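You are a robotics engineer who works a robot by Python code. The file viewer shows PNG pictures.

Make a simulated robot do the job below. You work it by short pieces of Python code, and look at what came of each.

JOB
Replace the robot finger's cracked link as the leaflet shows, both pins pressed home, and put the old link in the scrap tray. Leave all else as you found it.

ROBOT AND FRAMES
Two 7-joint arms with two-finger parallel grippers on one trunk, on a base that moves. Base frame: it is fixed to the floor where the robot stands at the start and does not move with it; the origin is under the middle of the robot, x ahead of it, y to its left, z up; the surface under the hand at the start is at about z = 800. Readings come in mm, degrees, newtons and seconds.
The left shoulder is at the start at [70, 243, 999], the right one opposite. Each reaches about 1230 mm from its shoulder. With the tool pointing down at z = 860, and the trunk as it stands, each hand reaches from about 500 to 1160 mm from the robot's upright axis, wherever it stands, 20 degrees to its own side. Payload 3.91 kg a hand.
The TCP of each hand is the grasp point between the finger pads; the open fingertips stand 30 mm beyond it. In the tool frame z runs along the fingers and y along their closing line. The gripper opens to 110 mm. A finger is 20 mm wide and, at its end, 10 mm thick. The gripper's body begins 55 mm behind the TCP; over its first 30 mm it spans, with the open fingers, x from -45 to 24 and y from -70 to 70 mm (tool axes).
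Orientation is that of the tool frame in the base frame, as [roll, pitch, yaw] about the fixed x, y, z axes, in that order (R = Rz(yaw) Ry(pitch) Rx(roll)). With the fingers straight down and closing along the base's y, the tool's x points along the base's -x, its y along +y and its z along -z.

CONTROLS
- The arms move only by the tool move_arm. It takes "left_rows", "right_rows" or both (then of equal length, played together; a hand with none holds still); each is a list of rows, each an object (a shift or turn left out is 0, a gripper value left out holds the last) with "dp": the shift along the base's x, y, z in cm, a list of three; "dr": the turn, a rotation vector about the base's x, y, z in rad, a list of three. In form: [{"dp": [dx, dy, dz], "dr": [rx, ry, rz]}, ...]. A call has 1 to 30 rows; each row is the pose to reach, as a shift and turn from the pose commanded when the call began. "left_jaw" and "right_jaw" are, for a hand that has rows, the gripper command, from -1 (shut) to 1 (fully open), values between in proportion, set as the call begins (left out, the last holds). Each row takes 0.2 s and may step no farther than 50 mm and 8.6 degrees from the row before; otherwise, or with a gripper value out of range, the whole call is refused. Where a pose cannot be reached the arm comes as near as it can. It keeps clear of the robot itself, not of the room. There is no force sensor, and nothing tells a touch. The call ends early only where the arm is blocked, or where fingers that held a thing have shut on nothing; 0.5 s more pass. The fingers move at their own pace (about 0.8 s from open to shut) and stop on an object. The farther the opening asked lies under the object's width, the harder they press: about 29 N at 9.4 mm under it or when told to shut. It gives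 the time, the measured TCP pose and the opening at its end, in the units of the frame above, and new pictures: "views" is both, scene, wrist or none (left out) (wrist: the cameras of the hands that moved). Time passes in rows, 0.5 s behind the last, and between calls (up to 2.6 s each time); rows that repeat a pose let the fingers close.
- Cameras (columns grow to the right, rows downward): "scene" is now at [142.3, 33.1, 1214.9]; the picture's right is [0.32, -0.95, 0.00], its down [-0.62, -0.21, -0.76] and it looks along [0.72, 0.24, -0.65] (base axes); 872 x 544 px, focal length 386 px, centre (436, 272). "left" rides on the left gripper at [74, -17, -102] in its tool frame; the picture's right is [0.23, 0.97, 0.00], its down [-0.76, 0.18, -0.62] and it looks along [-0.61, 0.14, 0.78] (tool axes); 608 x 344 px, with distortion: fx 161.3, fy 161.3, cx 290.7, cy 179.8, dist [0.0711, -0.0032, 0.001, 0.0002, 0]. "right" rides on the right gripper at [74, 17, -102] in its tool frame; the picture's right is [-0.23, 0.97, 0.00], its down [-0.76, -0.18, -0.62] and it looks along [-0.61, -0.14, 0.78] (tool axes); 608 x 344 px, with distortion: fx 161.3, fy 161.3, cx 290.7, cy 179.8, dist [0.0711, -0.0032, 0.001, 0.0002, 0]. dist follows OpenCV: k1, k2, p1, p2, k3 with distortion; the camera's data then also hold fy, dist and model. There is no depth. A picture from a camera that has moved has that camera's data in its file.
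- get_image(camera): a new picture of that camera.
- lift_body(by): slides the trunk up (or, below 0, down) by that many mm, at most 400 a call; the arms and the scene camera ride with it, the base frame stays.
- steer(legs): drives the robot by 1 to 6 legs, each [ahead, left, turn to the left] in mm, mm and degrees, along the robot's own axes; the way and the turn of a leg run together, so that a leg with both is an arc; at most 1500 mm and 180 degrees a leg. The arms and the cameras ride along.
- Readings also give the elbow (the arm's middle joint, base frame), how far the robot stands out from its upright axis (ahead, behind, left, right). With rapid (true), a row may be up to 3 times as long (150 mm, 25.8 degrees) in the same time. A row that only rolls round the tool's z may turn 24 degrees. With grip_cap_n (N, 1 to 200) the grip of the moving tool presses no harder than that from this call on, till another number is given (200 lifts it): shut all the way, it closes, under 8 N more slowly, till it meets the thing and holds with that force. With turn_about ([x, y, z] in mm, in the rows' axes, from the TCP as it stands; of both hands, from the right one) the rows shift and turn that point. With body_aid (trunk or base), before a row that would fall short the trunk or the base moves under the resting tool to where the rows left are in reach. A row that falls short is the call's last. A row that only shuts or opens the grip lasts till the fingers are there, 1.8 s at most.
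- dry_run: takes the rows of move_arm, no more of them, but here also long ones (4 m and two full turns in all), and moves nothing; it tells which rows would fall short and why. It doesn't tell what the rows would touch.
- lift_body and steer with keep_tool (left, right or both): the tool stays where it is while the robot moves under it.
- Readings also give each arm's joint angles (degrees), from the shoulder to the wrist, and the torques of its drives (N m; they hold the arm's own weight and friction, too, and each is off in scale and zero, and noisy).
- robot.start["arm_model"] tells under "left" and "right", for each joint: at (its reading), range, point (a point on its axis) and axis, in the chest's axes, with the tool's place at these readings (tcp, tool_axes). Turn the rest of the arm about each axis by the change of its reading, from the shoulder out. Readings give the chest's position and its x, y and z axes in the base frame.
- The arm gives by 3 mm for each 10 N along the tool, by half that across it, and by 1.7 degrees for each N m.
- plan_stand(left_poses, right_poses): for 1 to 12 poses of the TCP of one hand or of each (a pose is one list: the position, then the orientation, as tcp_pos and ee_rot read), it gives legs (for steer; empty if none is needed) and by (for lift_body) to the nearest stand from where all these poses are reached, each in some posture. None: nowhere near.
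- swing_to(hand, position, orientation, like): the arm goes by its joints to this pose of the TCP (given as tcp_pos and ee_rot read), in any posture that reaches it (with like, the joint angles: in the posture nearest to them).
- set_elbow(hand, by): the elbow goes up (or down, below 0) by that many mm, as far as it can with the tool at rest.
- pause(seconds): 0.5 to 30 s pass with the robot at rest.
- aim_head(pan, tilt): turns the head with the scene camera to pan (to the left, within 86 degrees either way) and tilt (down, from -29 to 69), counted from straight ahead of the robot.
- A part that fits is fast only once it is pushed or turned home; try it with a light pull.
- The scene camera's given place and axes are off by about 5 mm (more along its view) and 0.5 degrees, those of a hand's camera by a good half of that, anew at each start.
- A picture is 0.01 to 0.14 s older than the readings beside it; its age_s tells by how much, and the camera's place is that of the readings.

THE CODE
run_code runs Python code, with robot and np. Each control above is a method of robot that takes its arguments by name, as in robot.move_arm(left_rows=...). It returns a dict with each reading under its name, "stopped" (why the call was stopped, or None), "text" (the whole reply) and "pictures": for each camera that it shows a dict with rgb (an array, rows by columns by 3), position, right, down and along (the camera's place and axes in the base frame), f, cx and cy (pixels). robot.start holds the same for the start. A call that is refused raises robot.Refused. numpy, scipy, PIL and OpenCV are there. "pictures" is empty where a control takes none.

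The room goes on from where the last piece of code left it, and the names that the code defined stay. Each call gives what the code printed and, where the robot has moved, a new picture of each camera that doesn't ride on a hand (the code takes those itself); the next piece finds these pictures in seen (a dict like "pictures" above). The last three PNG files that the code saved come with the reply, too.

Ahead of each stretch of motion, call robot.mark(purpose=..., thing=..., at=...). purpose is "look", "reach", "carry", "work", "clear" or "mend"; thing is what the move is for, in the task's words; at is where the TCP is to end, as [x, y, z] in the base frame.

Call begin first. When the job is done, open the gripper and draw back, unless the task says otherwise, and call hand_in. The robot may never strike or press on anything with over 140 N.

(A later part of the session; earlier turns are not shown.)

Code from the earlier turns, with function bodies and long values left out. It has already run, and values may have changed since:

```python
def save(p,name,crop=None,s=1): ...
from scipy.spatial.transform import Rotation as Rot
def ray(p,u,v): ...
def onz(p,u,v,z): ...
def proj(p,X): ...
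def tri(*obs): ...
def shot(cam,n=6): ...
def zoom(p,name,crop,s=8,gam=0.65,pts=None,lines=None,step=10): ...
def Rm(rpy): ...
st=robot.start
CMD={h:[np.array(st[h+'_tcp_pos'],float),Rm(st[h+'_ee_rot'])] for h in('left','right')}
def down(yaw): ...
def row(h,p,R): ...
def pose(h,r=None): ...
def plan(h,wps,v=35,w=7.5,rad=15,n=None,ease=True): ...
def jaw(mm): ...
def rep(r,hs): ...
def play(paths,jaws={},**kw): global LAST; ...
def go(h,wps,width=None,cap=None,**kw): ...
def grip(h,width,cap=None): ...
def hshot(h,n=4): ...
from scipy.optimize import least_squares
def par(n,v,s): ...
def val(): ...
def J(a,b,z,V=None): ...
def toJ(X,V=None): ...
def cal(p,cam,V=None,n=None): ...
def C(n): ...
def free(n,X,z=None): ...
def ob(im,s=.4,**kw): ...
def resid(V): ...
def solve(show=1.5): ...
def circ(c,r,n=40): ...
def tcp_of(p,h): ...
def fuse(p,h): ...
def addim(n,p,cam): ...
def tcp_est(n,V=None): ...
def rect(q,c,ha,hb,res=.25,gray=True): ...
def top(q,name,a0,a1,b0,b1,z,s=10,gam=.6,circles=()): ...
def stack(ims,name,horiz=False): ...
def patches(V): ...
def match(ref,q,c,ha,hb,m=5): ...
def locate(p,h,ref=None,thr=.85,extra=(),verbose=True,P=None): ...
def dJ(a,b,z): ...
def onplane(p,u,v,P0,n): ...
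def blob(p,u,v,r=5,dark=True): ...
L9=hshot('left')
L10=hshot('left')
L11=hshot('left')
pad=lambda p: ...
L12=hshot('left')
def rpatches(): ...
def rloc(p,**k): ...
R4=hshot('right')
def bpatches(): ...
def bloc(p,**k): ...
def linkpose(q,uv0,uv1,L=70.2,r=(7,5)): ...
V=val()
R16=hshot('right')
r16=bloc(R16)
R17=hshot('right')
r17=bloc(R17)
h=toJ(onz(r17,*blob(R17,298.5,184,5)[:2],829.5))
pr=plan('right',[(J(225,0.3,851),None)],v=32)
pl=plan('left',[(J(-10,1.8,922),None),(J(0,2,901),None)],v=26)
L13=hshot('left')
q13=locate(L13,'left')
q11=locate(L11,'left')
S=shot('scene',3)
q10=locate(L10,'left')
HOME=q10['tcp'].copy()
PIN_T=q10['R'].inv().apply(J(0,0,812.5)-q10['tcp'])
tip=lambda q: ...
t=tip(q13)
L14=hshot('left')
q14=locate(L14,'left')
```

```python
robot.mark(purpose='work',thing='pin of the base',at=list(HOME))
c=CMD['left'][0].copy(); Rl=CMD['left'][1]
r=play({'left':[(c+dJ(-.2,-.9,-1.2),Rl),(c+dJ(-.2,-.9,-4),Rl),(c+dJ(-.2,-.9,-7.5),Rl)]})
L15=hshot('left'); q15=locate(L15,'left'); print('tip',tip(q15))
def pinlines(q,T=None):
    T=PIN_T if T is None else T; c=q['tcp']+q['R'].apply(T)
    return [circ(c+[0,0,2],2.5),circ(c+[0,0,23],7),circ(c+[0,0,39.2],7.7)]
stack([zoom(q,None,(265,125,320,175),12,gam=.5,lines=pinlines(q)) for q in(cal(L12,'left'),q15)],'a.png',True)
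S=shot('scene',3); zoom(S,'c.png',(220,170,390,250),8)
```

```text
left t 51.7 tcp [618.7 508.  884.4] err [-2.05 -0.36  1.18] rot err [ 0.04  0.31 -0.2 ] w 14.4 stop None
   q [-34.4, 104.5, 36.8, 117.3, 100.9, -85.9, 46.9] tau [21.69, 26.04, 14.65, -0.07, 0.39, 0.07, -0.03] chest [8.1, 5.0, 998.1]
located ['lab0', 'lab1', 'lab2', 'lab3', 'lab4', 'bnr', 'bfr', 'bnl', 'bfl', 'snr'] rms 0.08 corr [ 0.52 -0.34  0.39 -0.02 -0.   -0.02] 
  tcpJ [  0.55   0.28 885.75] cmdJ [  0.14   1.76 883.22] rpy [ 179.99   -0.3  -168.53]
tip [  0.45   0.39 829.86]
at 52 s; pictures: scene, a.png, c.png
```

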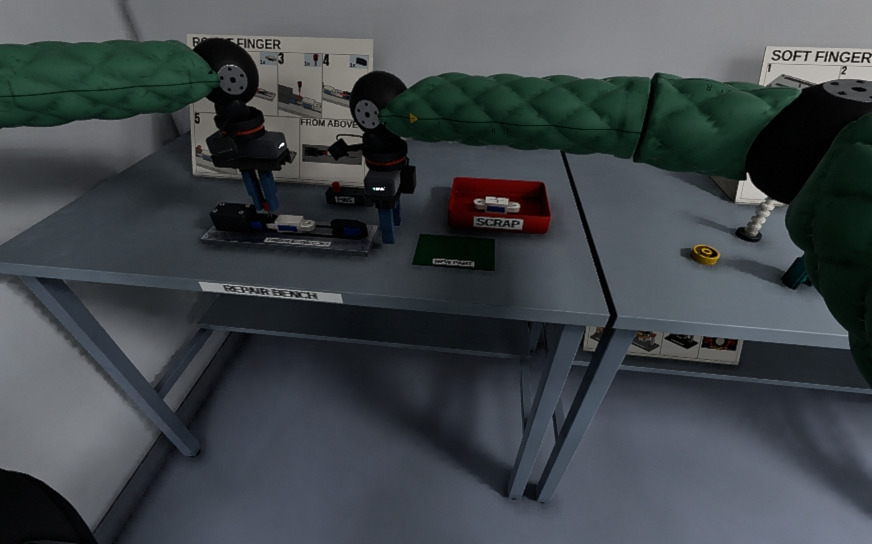

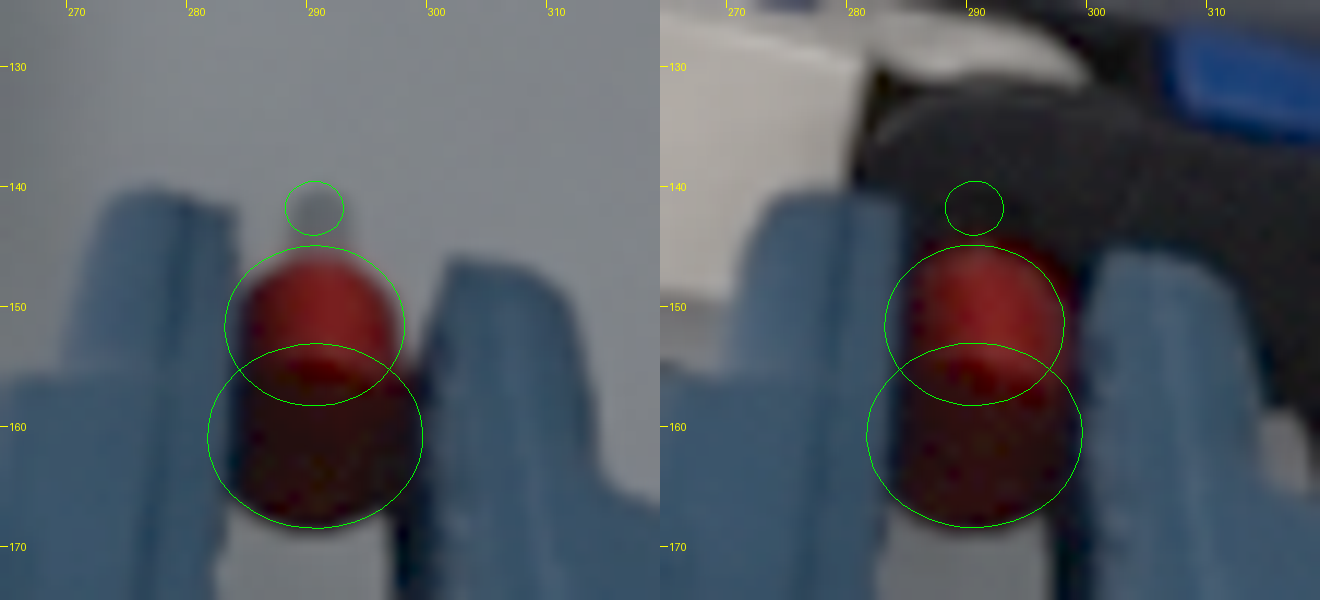

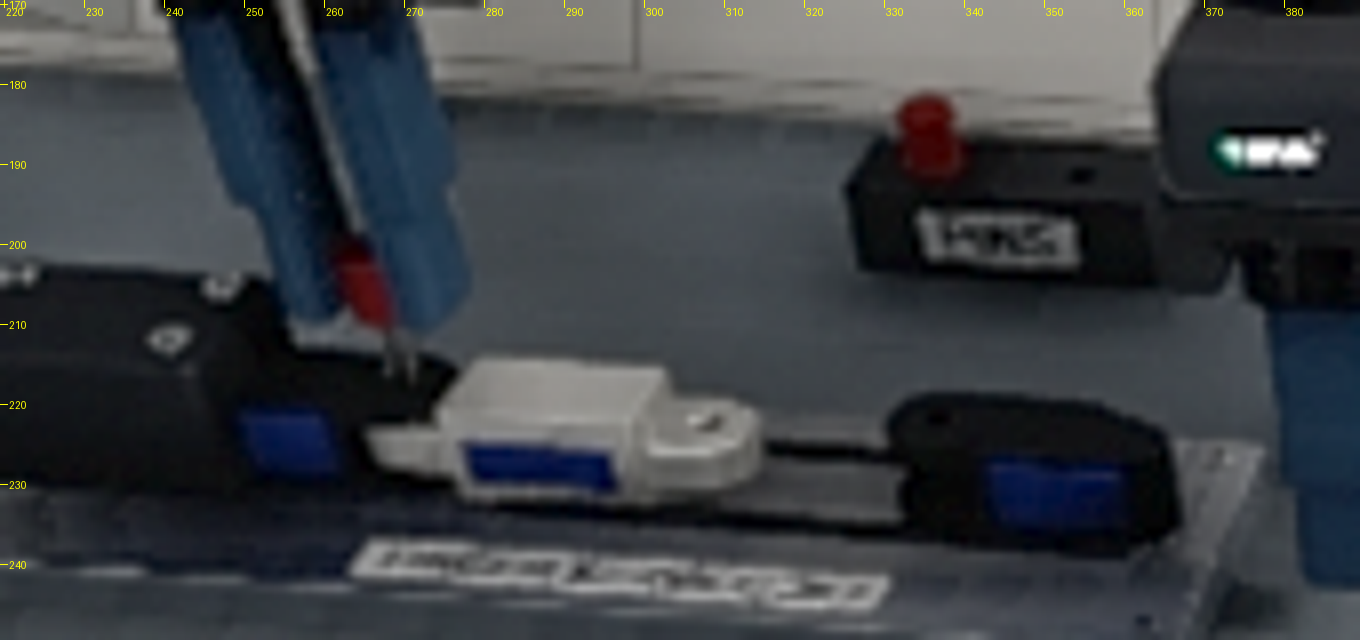

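```python
AM=st['arm_model']
def jac(h,r):
    m=AM[h]; q=np.array(r[h+'_joint angles'])-m['at']; P=np.array(m['point'],float); A=np.array(m['axis'],float); T=np.array(m['tcp'],float)
    for i in range(7):
        R=Rot.from_rotvec(np.radians(q[i])*A[i])
        for j in range(i+1,7): P[j]=P[i]+R.apply(P[j]-P[i]); A[j]=R.apply(A[j])
        T=P[i]+R.apply(T-P[i])
    T=T+[0,0,-30]
    return np.array([np.cross(A[i],T-P[i]) for i in range(7)])/1000
def force(h,r,r0):
    dt=np.array(r[h+'_joint torques'])-r0[h+'_joint torques']; w=1/np.array([.6,.6,.35,.5,.15,.1,.1])
    return np.linalg.lstsq(jac(h,r)*w[:,None],dt*w,rcond=None)[0]
FREE=r
r=go('left',[(CMD['left'][0]+dJ(-.3,-.3,-17.4-4),None)],v=5)
print('push',force('left',r,FREE))
L16=hshot('left'); q16=locate(L16,'left'); print('tip',tip(q16))
stack([zoom(q,None,(265,125,320,175),12,gam=.5,lines=pinlines(q)) for q in(q10,q16)],'a.png',True)
S=shot('scene',3); zoom(S,'c.png',(220,170,390,250),8)
```

```text
left t 53.2 tcp [618.8 508.  867.9] err [-1.6  -0.59  6.08] rot err [-0.14  0.18 -0.2 ] w 14.4 stop None
   q [-35.3, 104.3, 35.9, 117.5, 99.9, -84.2, 46.9] tau [16.46, 24.82, 9.8, 0.61, 0.07, 0.21, -0.01] chest [8.7, 5.3, 998.2]
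push [  1.32   0.53 -10.08]
located ['lab0', 'lab1', 'lab2', 'lab3', 'lab4', 'bnr', 'bfr', 'bnl', 'bfl'] rms 0.11 corr [ 0.39 -0.79 -0.19 -0.01  0.   -0.01] 
  tcpJ [  0.21  -0.19 868.37] cmdJ [ -0.16   1.46 861.82] rpy [-179.85   -0.16 -168.53]
tip [  0.25   0.06 812.48]
at 53 s; pictures: scene, a.png, c.png
```

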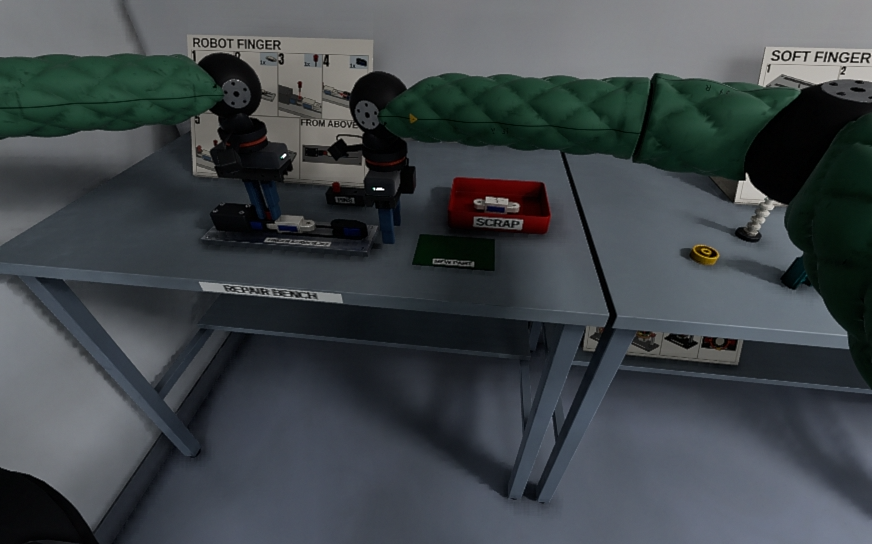

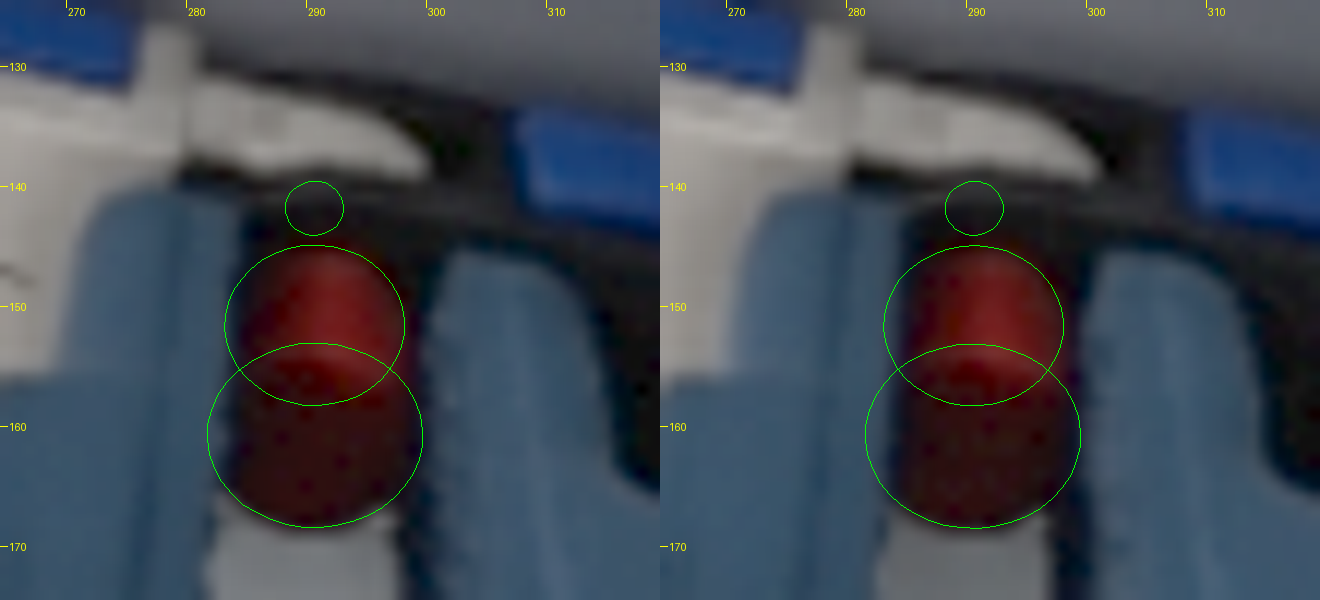

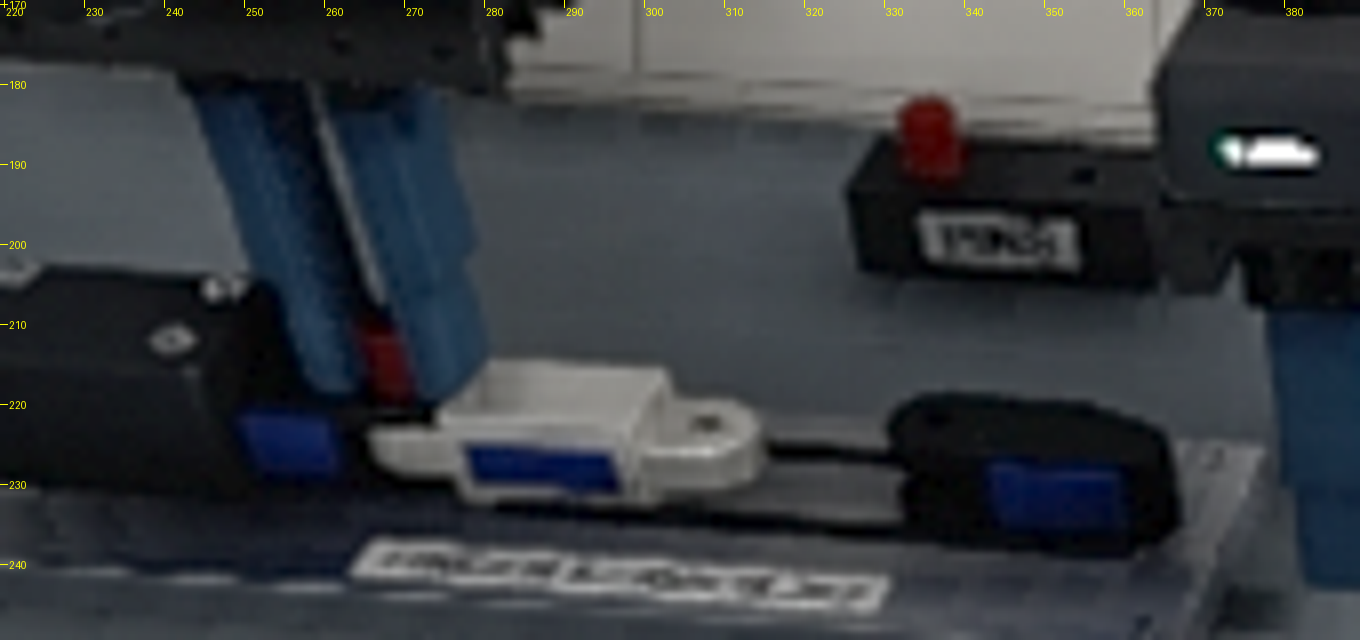

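```python
c=CMD['left'][0].copy()
r=play({'left':[(c+dJ(0,0,-3.5),Rl)]}); print('push',force('left',r,FREE))
L17=hshot('left'); q17=locate(L17,'left'); print('tip',tip(q17))
r=play({'left':[(c+dJ(0,0,1),Rl),(c+dJ(0,0,4),Rl),(c+dJ(0,0,5.3),Rl)]}); print('pull',force('left',r,FREE))
L18=hshot('left'); q18=locate(L18,'left'); print('tip',tip(q18))
stack([zoom(q,None,(265,125,320,175),9,gam=.5,lines=pinlines(q)) for q in(q10,q17,q18)],'a.png',True)
```

```text
left t 53.6 tcp [618.7 507.9 867.8] err [-1.7  -0.69  9.48] rot err [ 0.02 -0.1  -0.2 ] w 14.4 stop None
   q [-35.3, 104.3, 35.8, 117.6, 99.7, -84.1, 47.0] tau [13.17, 23.86, 7.08, 2.71, 0.52, 0.17, 0.1] chest [8.5, 5.1, 998.3]
push [ -0.14  -1.3  -15.65]
located ['lab0', 'lab1', 'lab2', 'lab3', 'lab4', 'bnr', 'bfr', 'bnl', 'bfl', 'snr'] rms 0.12 corr [-0.16 -0.53  0.07 -0.08  0.   -0.02] 
  tcpJ [  0.27  -0.35 868.41] cmdJ [ -0.16   1.46 858.32] rpy [-179.88    0.08 -168.56]
tip [  0.29   0.13 812.53]
left t 54.5 tcp [618.5 508.1 867.9] err [-1.9  -0.49  0.78] rot err [-0.12  0.08 -0.2 ] w 14.4 stop None
   q [-34.9, 104.1, 35.7, 117.7, 99.9, -84.4, 47.0] tau [23.15, 26.43, 14.61, 0.75, 0.5, -0.7, 0.12] chest [8.8, 4.7, 998.3]
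pull [-3.44  1.23  2.29]
located ['lab0', 'lab1', 'lab2', 'lab3', 'lab4', 'bnr', 'bfr', 'bnl', 'bfl'] rms 0.11 corr [ 0.4   0.52  0.33 -0.01 -0.01  0.02] 
  tcpJ [  0.06  -0.3  868.29] cmdJ [ -0.16   1.46 867.12] rpy [-179.82   -0.09 -168.53]
tip [  0.14   0.01 812.4 ]
at 55 s; pictures: scene, a.png
```

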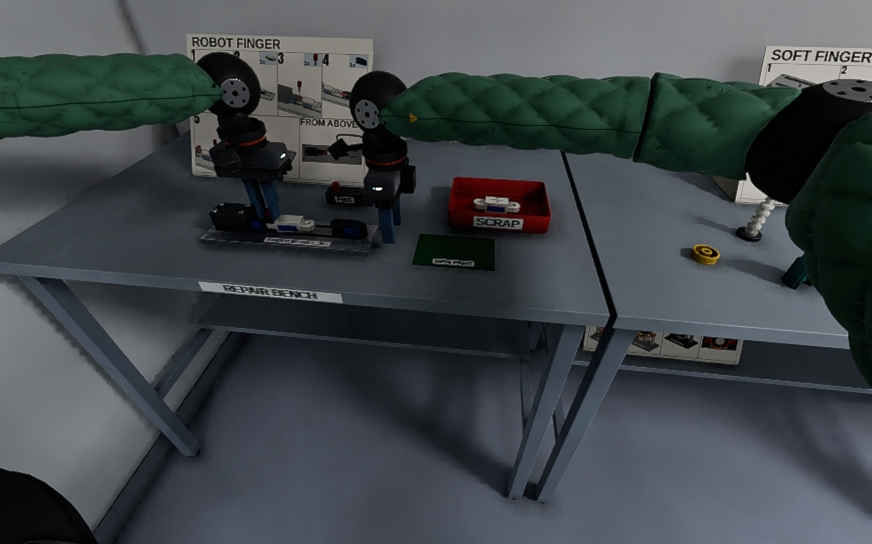

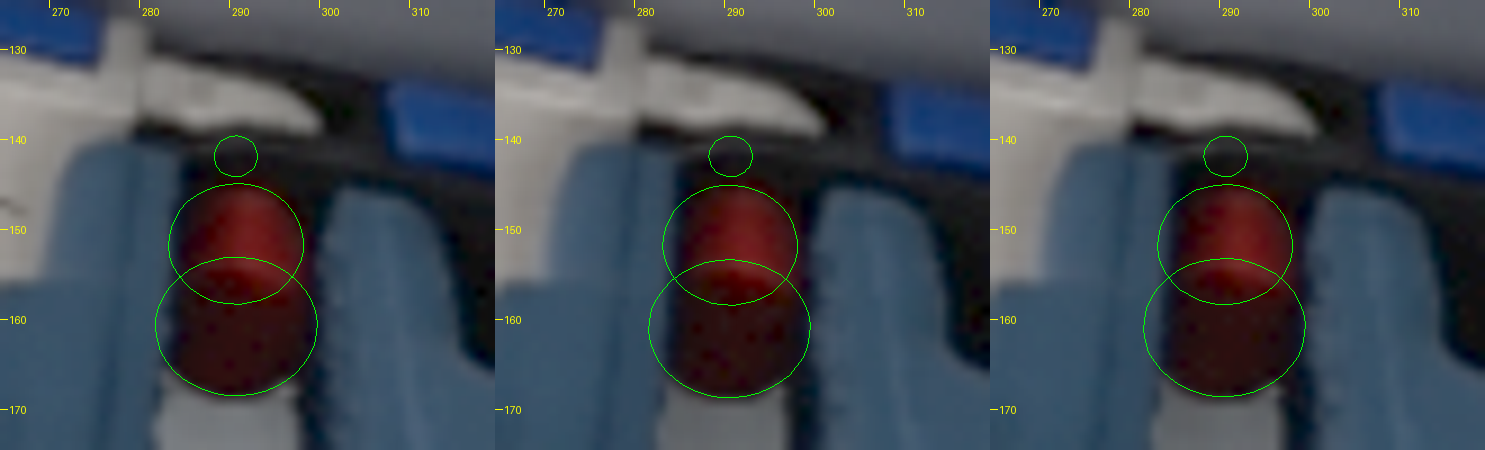

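```python
r=play({'left':[(c+dJ(0,0,6.3),Rl)]}); print('pull',force('left',r,FREE))
L19=hshot('left'); q19=locate(L19,'left'); print('tip',tip(q19))
stack([zoom(q,None,(265,125,320,175),9,gam=.5,lines=pinlines(q)) for q in(q10,q18,q19)],'a.png',True)
print('link hole',toJ(onz(q19,*blob(L19,*proj(q19,J(70,0,829.5))[0],5)[:2],829.5)))
```

```text
left t 54.8 tcp [618.3 508.1 867.9] err [-2.1  -0.49 -0.22] rot err [-0.12  0.08 -0.2 ] w 14.4 stop None
   q [-34.9, 104.1, 35.7, 117.7, 99.9, -84.4, 47.0] tau [22.5, 25.95, 15.08, 0.83, 0.38, -0.68, 0.05] chest [9.0, 4.8, 998.5]
pull [-3.17  1.39  2.41]
located ['lab0', 'lab1', 'lab2', 'lab3', 'lab4', 'bnr', 'bfr', 'bnl', 'bfl', 'snr'] rms 0.12 corr [ 0.31  0.55  0.46 -0.04 -0.01  0.05] 
  tcpJ [ -0.04  -0.59 868.42] cmdJ [ -0.16   1.46 868.12] rpy [-179.79   -0.09 -168.51]
tip [  0.07  -0.27 812.53]
link hole [ 69.96  -0.04 829.5 ]
at 55 s; pictures: scene, a.png
```

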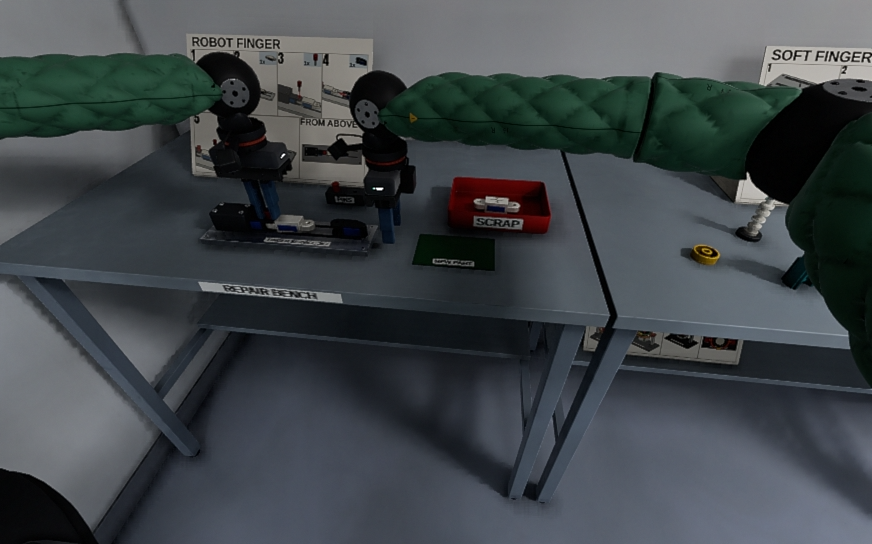

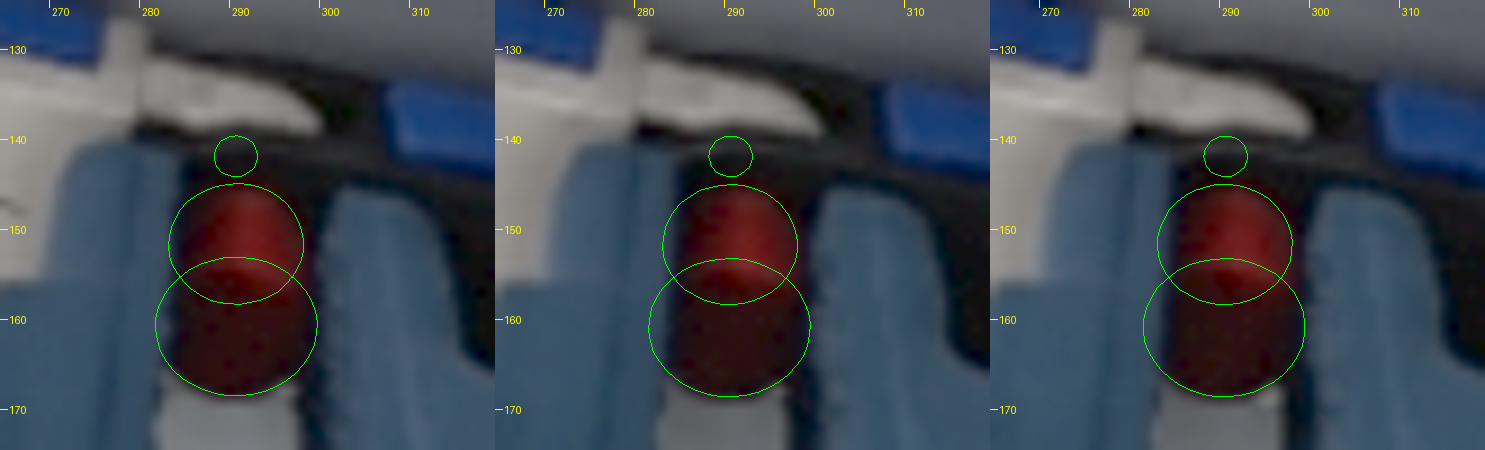

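```python
r=play({'left':[(c+dJ(0,.4,7.7),Rl)]}); print('pull',force('left',r,FREE))
L20=hshot('left'); q20=locate(L20,'left'); print('tip',tip(q20))
stack([zoom(q,None,(265,125,320,175),9,gam=.5,lines=pinlines(q)) for q in(q10,q19,q20)],'a.png',True)
```

```text
left t 55.3 tcp [617.9 508.5 868.2] err [-2.89 -0.17 -1.32] rot err [-0.08  0.39 -0.1 ] w 14.4 stop None
   q [-34.9, 104.4, 35.7, 117.6, 100.1, -84.5, 47.1] tau [24.48, 27.72, 16.9, 0.64, 0.26, -0.19, 0.04] chest [9.0, 5.2, 998.4]
pull [-1.18  0.27  5.29]
located ['lab0', 'lab1', 'lab2', 'lab3', 'lab4', 'bnr', 'bnl', 'bfl', 'snr'] rms 0.1 corr [ 0.07  0.07 -0.16 -0.12 -0.01 -0.01] 
  tcpJ [ -0.01  -0.48 868.62] cmdJ [ -0.16   1.86 869.52] rpy [-179.83   -0.37 -168.48]
tip [  0.05  -0.44 812.73]
at 55 s; pictures: scene, a.png
```

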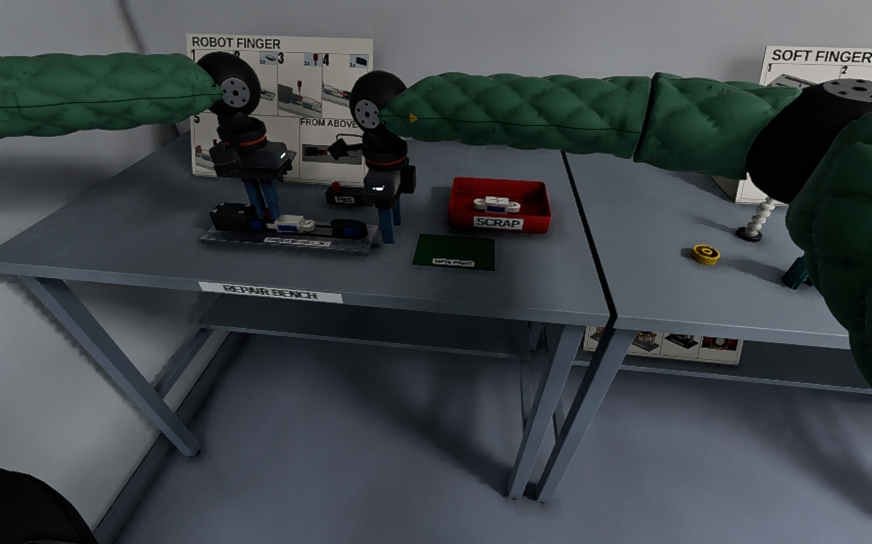

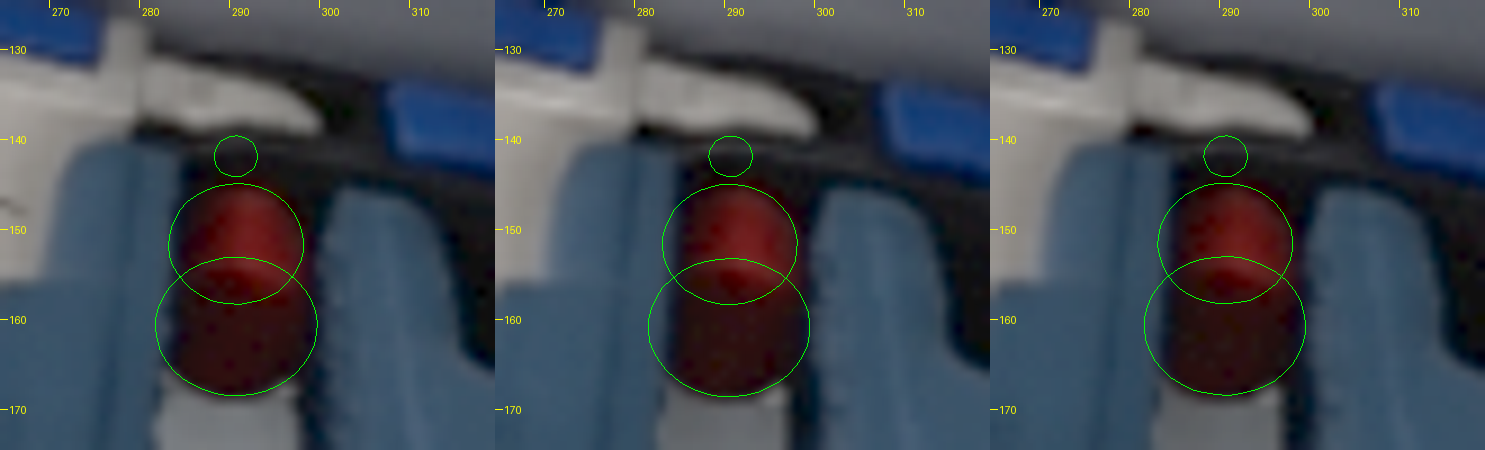

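```python
robot.mark(purpose='clear',thing='pin of the base',at=list(J(-105,30,900)))
r=play({'left':[(c+dJ(0,.4,5),Rl)]},{'left':32})
L21=hshot('left'); q21=locate(L21,'left'); q9=locate(L9,'left')
LH=toJ(onz(q21,*blob(L21,*proj(q21,J(70,0,829.5))[0],5)[:2],829.5)); print('link hole',LH)
print('tip hole',toJ(onz(q21,*blob(L21,*proj(q21,J(125,0,835.5))[0],7)[:2],835.5)))
stack([zoom(q,None,(255,125,325,180),10,gam=.5,lines=[circ(J(0,0,851.7),7.7)]) for q in(q9,q21)],'a.png',True)
robot.mark(purpose='reach',thing='fingertip',at=list(J(149,-.5,849.7)))
pl=plan('left',[(J(0,2,900),None),(J(-105,30,900),None)],v=28,rad=10)
pr=plan('right',[(J(148.5,.3,848.6),None)],v=30,n=len(pl))
r=play({'left':pl,'right':pr})
R18=hshot('right'); r18=rloc(R18,thr=.8)
print('tip hole',toJ(onz(r18,*blob(R18,283.8,132,7)[:2],835.5)),'link hole',toJ(onz(r18,*blob(R18,257,29,13)[:2],829.5)))
r4=rloc(R4,thr=.8);print('old link hole',toJ(onz(r4,*blob(R4,257,29,13)[:2],829.5)))
top(r18,'b.png',50,200,-45,30,829.5,9,circles=[(70,0,3)])
```

```text
left t 56.4 tcp [617.6 508.1 868.2] err [-3.19 -0.57  1.38] rot err [ 0.02 -0.1  -0.2 ] w 32.0 stop None
   q [-34.8, 104.2, 35.6, 117.8, 99.6, -84.3, 47.2] tau [20.58, 27.01, 14.62, 0.91, 0.43, -0.08, 0.07] chest [8.5, 4.8, 998.6]
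located ['lab0', 'lab1', 'lab2', 'lab3', 'lab4', 'bnr', 'bnl', 'bfl', 'snr'] rms 0.08 corr [ 0.36 -0.65  0.45 -0.04 -0.   -0.02] 
  tcpJ [  0.34  -0.79 868.99] cmdJ [ -0.16   1.86 866.82] rpy [-179.94    0.11 -168.51]
located ['lab0', 'lab1', 'lab2', 'lab3', 'lab4', 'bnr', 'bnl', 'bfl', 'snr', 'sfr'] rms 0.11 corr [-0.37 -0.17 -0.35  0.01  0.01 -0.08] 
  tcpJ [ -0.9   -1.09 869.57] cmdJ [  0.18   0.91 868.  ] rpy [-179.98   -0.11 -168.54]
link hole [ 69.87  -0.05 829.5 ]
tip hole [125.49   0.82 835.5 ]
left t 58.3 tcp [625.4 616.4 902.4] err [-1.81 -0.64  2.4 ] rot err [ 0.02 -0.1  -0.2 ] w 32.0 stop None
   q [-29.4, 98.1, 35.5, 109.0, 98.0, -92.8, 35.1] tau [20.25, 31.77, 15.33, 1.29, 0.32, -0.12, 0.11] chest [8.1, 6.2, 996.3]
right t 58.3 tcp [649.  361.3 849.8] err [-0.25 -1.46  1.2 ] rot err [-0.08 -0.12  0.2 ] w 46.5 stop None
   q [97.6, -6.6, -92.9, 83.2, -82.5, 87.0, -12.4] tau [47.51, 5.25, 18.85, -1.73, 0.51, 0.24, -0.45] chest [8.1, 6.2, 996.3]
located ['lab3', 'lab4', 'h2'] rms 0.13 corr [ 0.04  0.67 -0.3   0.01  0.01 -0.07] 
  tcpJ [149.57  -0.06 850.13] cmdJ [148.5   0.3 848.6] rpy [179.99   0.14 101.81]
tip hole [125.49   0.19 835.5 ] link hole [ 70.17   0.54 829.5 ]
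located ['lab3', 'lab4', 'h2'] rms 0.08 corr [0.27 0.83 0.03 0.   0.   0.04] 
  tcpJ [148.22  -0.63 849.79] cmdJ [149.37   0.31 848.61] rpy [-179.94    0.1   101.63]
old link hole [ 70.44   0.15 829.5 ]
at 58 s; pictures: scene, a.png, b.png
```

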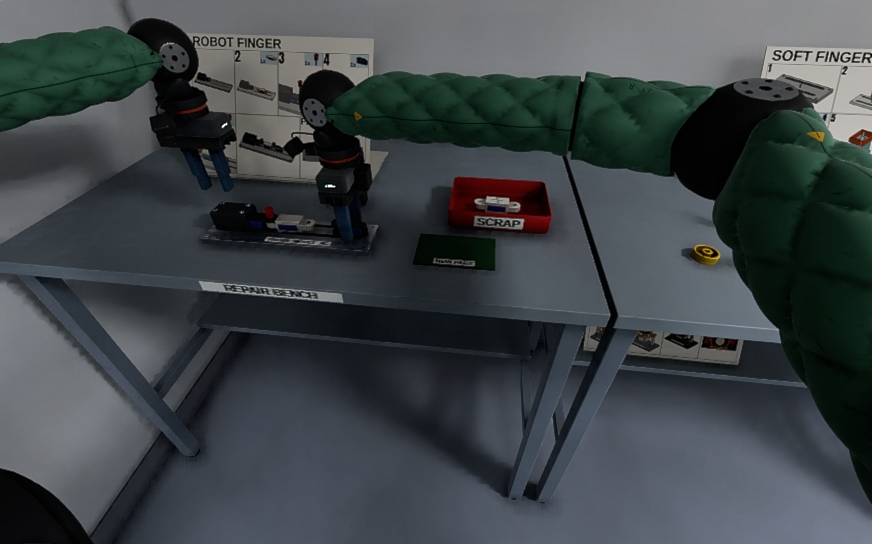

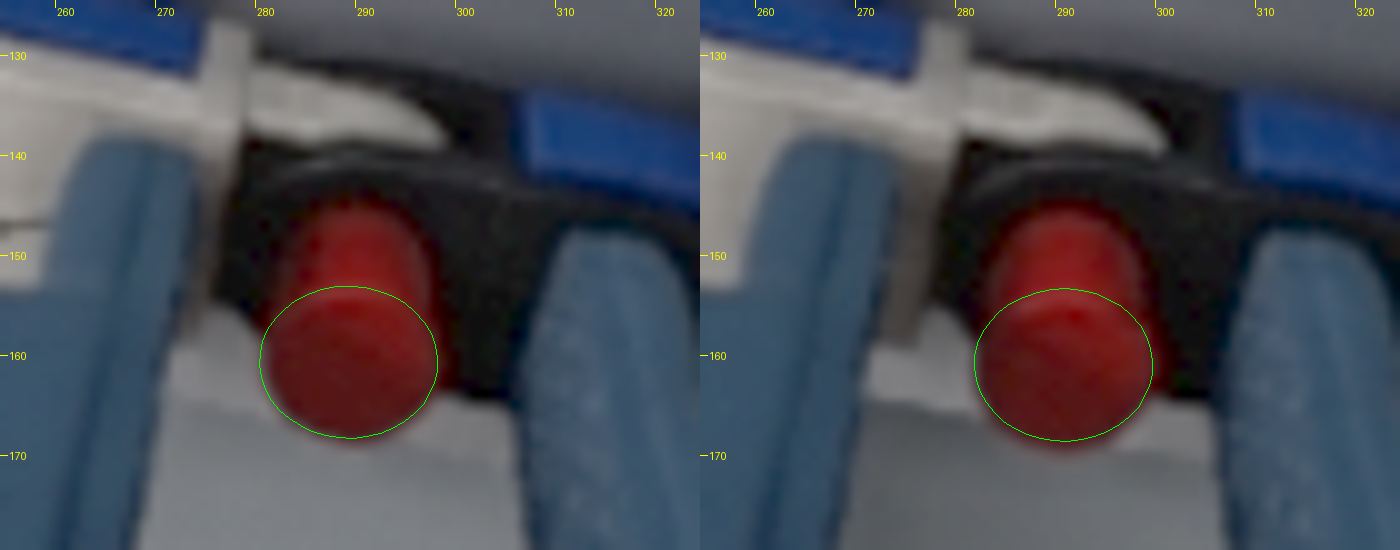

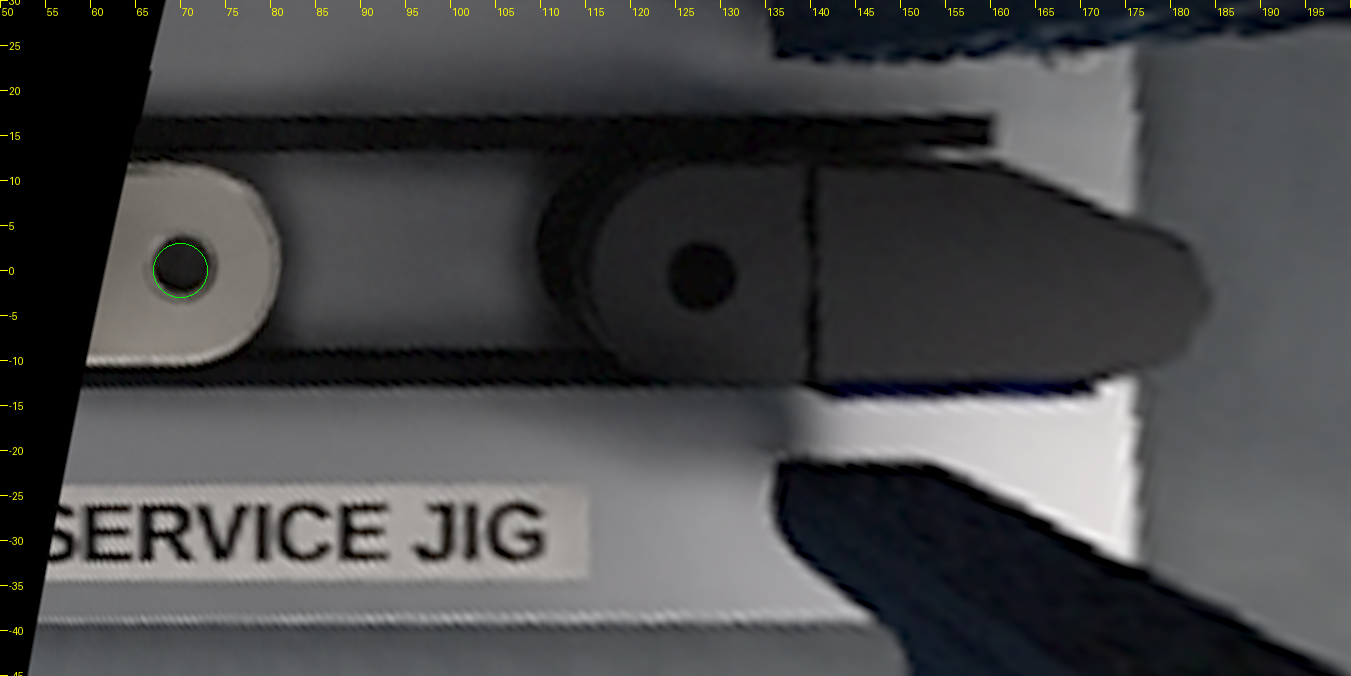

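```python
r=play({'right':[(CMD['right'][0]+dJ(0,-.2,0),CMD['right'][1])]},{'right':0},grip_cap_n=18); RF=r
R19=hshot('right'); r19=rloc(R19,thr=.8)
th=lambda q:toJ(onz(q,*blob(q,283.8,132,7)[:2],835.5))
h0=th(r19); print('tip hole',h0); OFF=h0-toJ(r19['tcp']); print(OFF)
assert 23<r['right_gripper_width']<28
robot.mark(purpose='work',thing='fingertip',at=list(J(94.2,0,850)))
r=go('right',[(CMD['right'][0]+dJ(-39,0,0),None)],v=13); print(force('right',r,RF))
R20=hshot('right'); r20=rloc(R20,thr=.8); h=th(r20); print('tip hole',h,toJ(r20['tcp'])+OFF)
top(r20,'b.png',30,180,-45,30,835.5,9,gam=.45,circles=[(70.2,0.4,3)])
S=shot('scene',3); zoom(S,'c.png',(240,180,390,260),8)
```

```text
right t 59.5 tcp [648.8 361.6 850. ] err [-0.25 -1.12  1.4 ] rot err [0.2  0.04 0.1 ] w 25.6 stop None
   q [97.6, -6.6, -92.8, 83.3, -82.5, 86.7, -12.3] tau [47.64, 5.17, 18.78, -3.99, 0.37, 0.27, -0.68] chest [8.0, 6.2, 996.3]
located ['lab3', 'lab4', 'h2'] rms 0.08 corr [-0.34  0.91 -0.03 -0.    0.01  0.05] 
  tcpJ [148.88  -0.05 850.43] cmdJ [148.5   0.1 848.6] rpy [-179.96   -0.14  101.82]
tip hole [125.38  -0.27 835.5 ]
[-23.51  -0.22 -14.93]
right t 60.9 tcp [640.8 398.5 849.7] err [-0.39 -2.42  1.1 ] rot err [-0.1  -0.02  0.1 ] w 25.6 stop None
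   q [97.6, -10.8, -92.7, 79.0, -82.4, 87.2, -12.4] tau [44.54, 3.9, 18.39, -3.48, 0.54, 0.15, -0.52] chest [7.8, 6.4, 996.3]
[-1.07  0.78 -2.44]
located ['lab1', 'lab2', 'lab3', 'lab4', 'h2'] rms 0.03 corr [-0.08  0.7   0.18  0.   -0.    0.01] 
  tcpJ [110.86  -0.39 850.3 ] cmdJ [109.5   0.1 848.6] rpy [-179.99    0.14  101.76]
tip hole [ 87.25  -0.47 835.5 ] [ 87.35  -0.61 835.37]
at 61 s; pictures: scene, b.png, c.png
```

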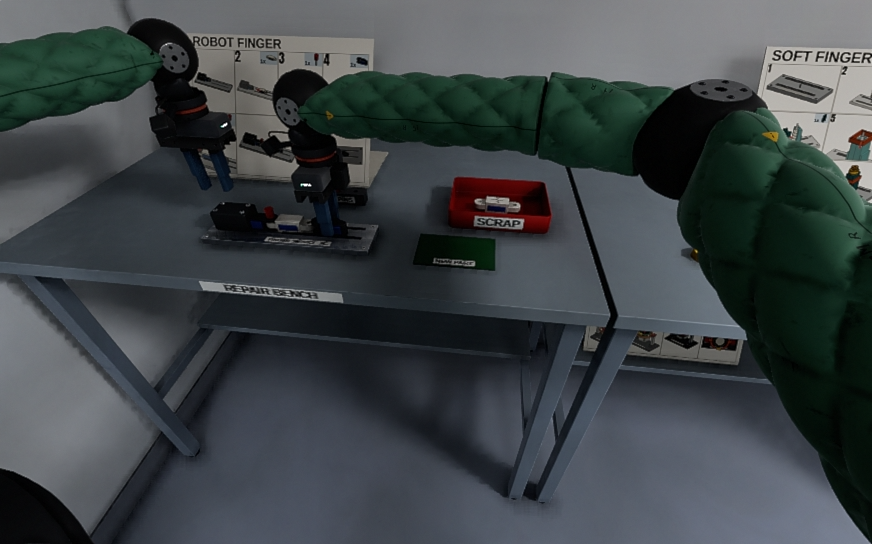

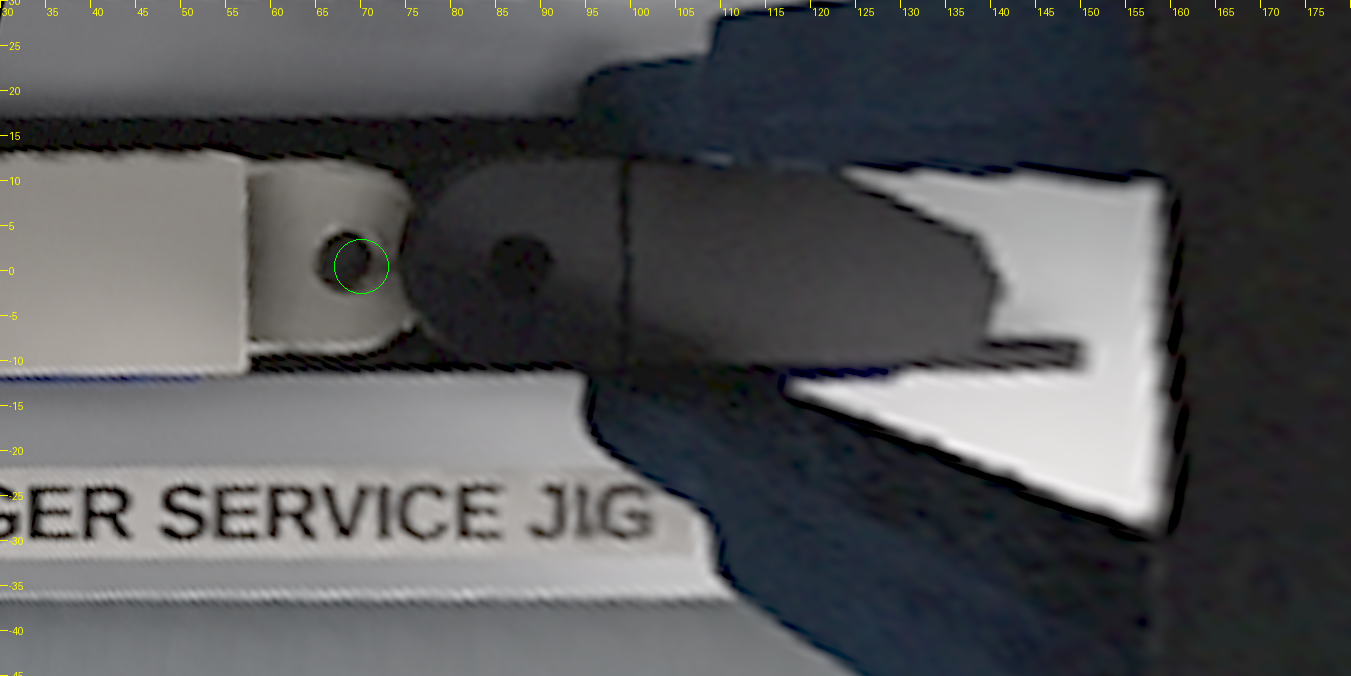

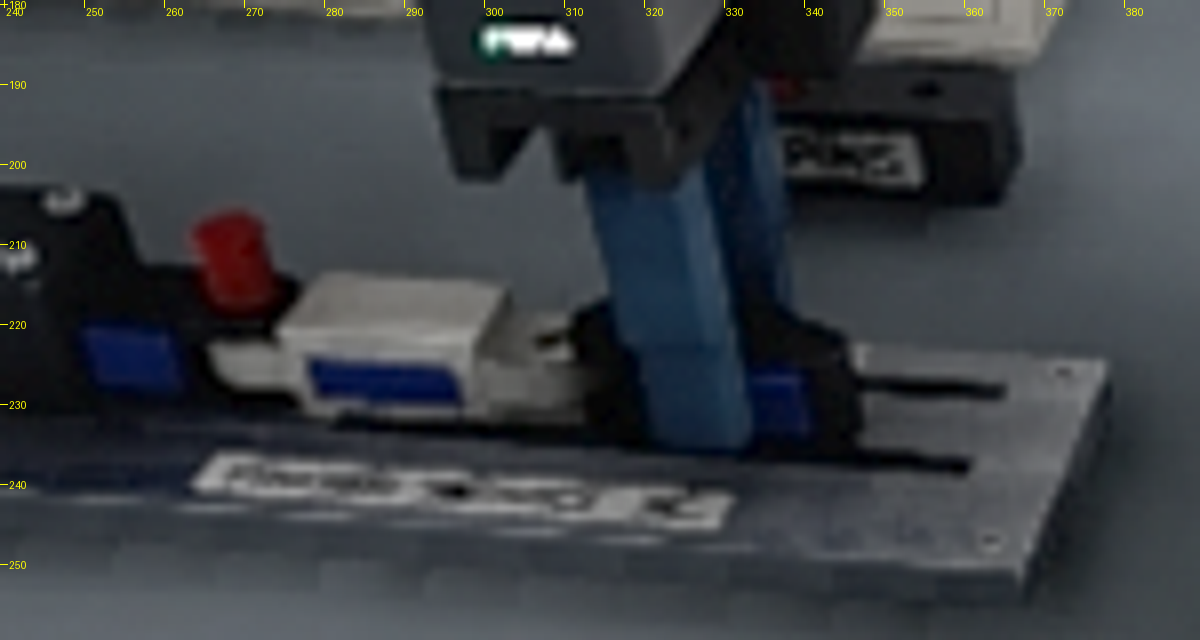

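```python
def holefit(q,a,b,z,r=3.3):
    im,_,_=rect(q,J(a,b,z),7,7); A,B=np.meshgrid(np.arange(-7,7.01,.25),np.arange(7,-7.01,-.25)); m=np.hypot(A,B)<6.8
    def f(x):
        s=1/(1+np.exp(-(np.hypot(A-x[0],B-x[1])-x[2])/.3)); M=np.stack([s,s*A,s*B,s*A*A,s*B*B,s*A*B,1-s],-1)[m]
        return M@np.linalg.lstsq(M,im[m],rcond=None)[0]-im[m]
    x=least_squares(f,[0.01,0.01,r],bounds=([-3,-3,2.4],[3,3,4.4])).x; return np.array([a+x[0],b+x[1],x[2]])
ht=holefit(r20,87.5,.5,835.5); hl=holefit(r20,70,.3,829.5); print(ht,hl,'start',holefit(C('R2'),70,0,835.5))
r=go('right',[(CMD['right'][0]+dJ(-17.7,float(np.clip(hl[1]-ht[1],-.5,.5)),0),None)],v=8); print(force('right',r,RF))
R21=hshot('right'); r21=rloc(R21,thr=.8); print('tip hole',holefit(r21,70,.3,835.5))
stack([top(q,None,10,150,-25,25,835.5,10,gam=.45,circles=[(70.1,0.3,3)]) for q in (C('R2'),r21)],'b.png')
```

```text
[87.7   0.21  3.87] [69.81  0.06  3.7 ] start [70.56 -0.36  3.65]
right t 62.0 tcp [636.8 417.5 849.4] err [-0.67 -0.72  0.8 ] rot err [-0.02  0.1   0.1 ] w 25.6 stop None
   q [97.5, -12.7, -92.6, 77.0, -82.3, 87.2, -12.5] tau [45.66, 6.04, 18.34, -3.06, 0.39, 0.19, -0.55] chest [7.7, 6.6, 996.4]
[-0.14  0.16 -1.68]
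located ['lab0', 'lab1', 'lab2', 'lab3', 'lab4', 'h2', 'rl0'] rms 0.08 corr [ 0.44  0.5   0.27 -0.   -0.03 -0.02] 
  tcpJ [ 92.74  -0.52 850.18] cmdJ [ 91.8   -0.05 848.6 ] rpy [-179.94    0.08  101.78]
tip hole [69.5   0.01  3.9 ]
at 62 s; pictures: scene, b.png
```

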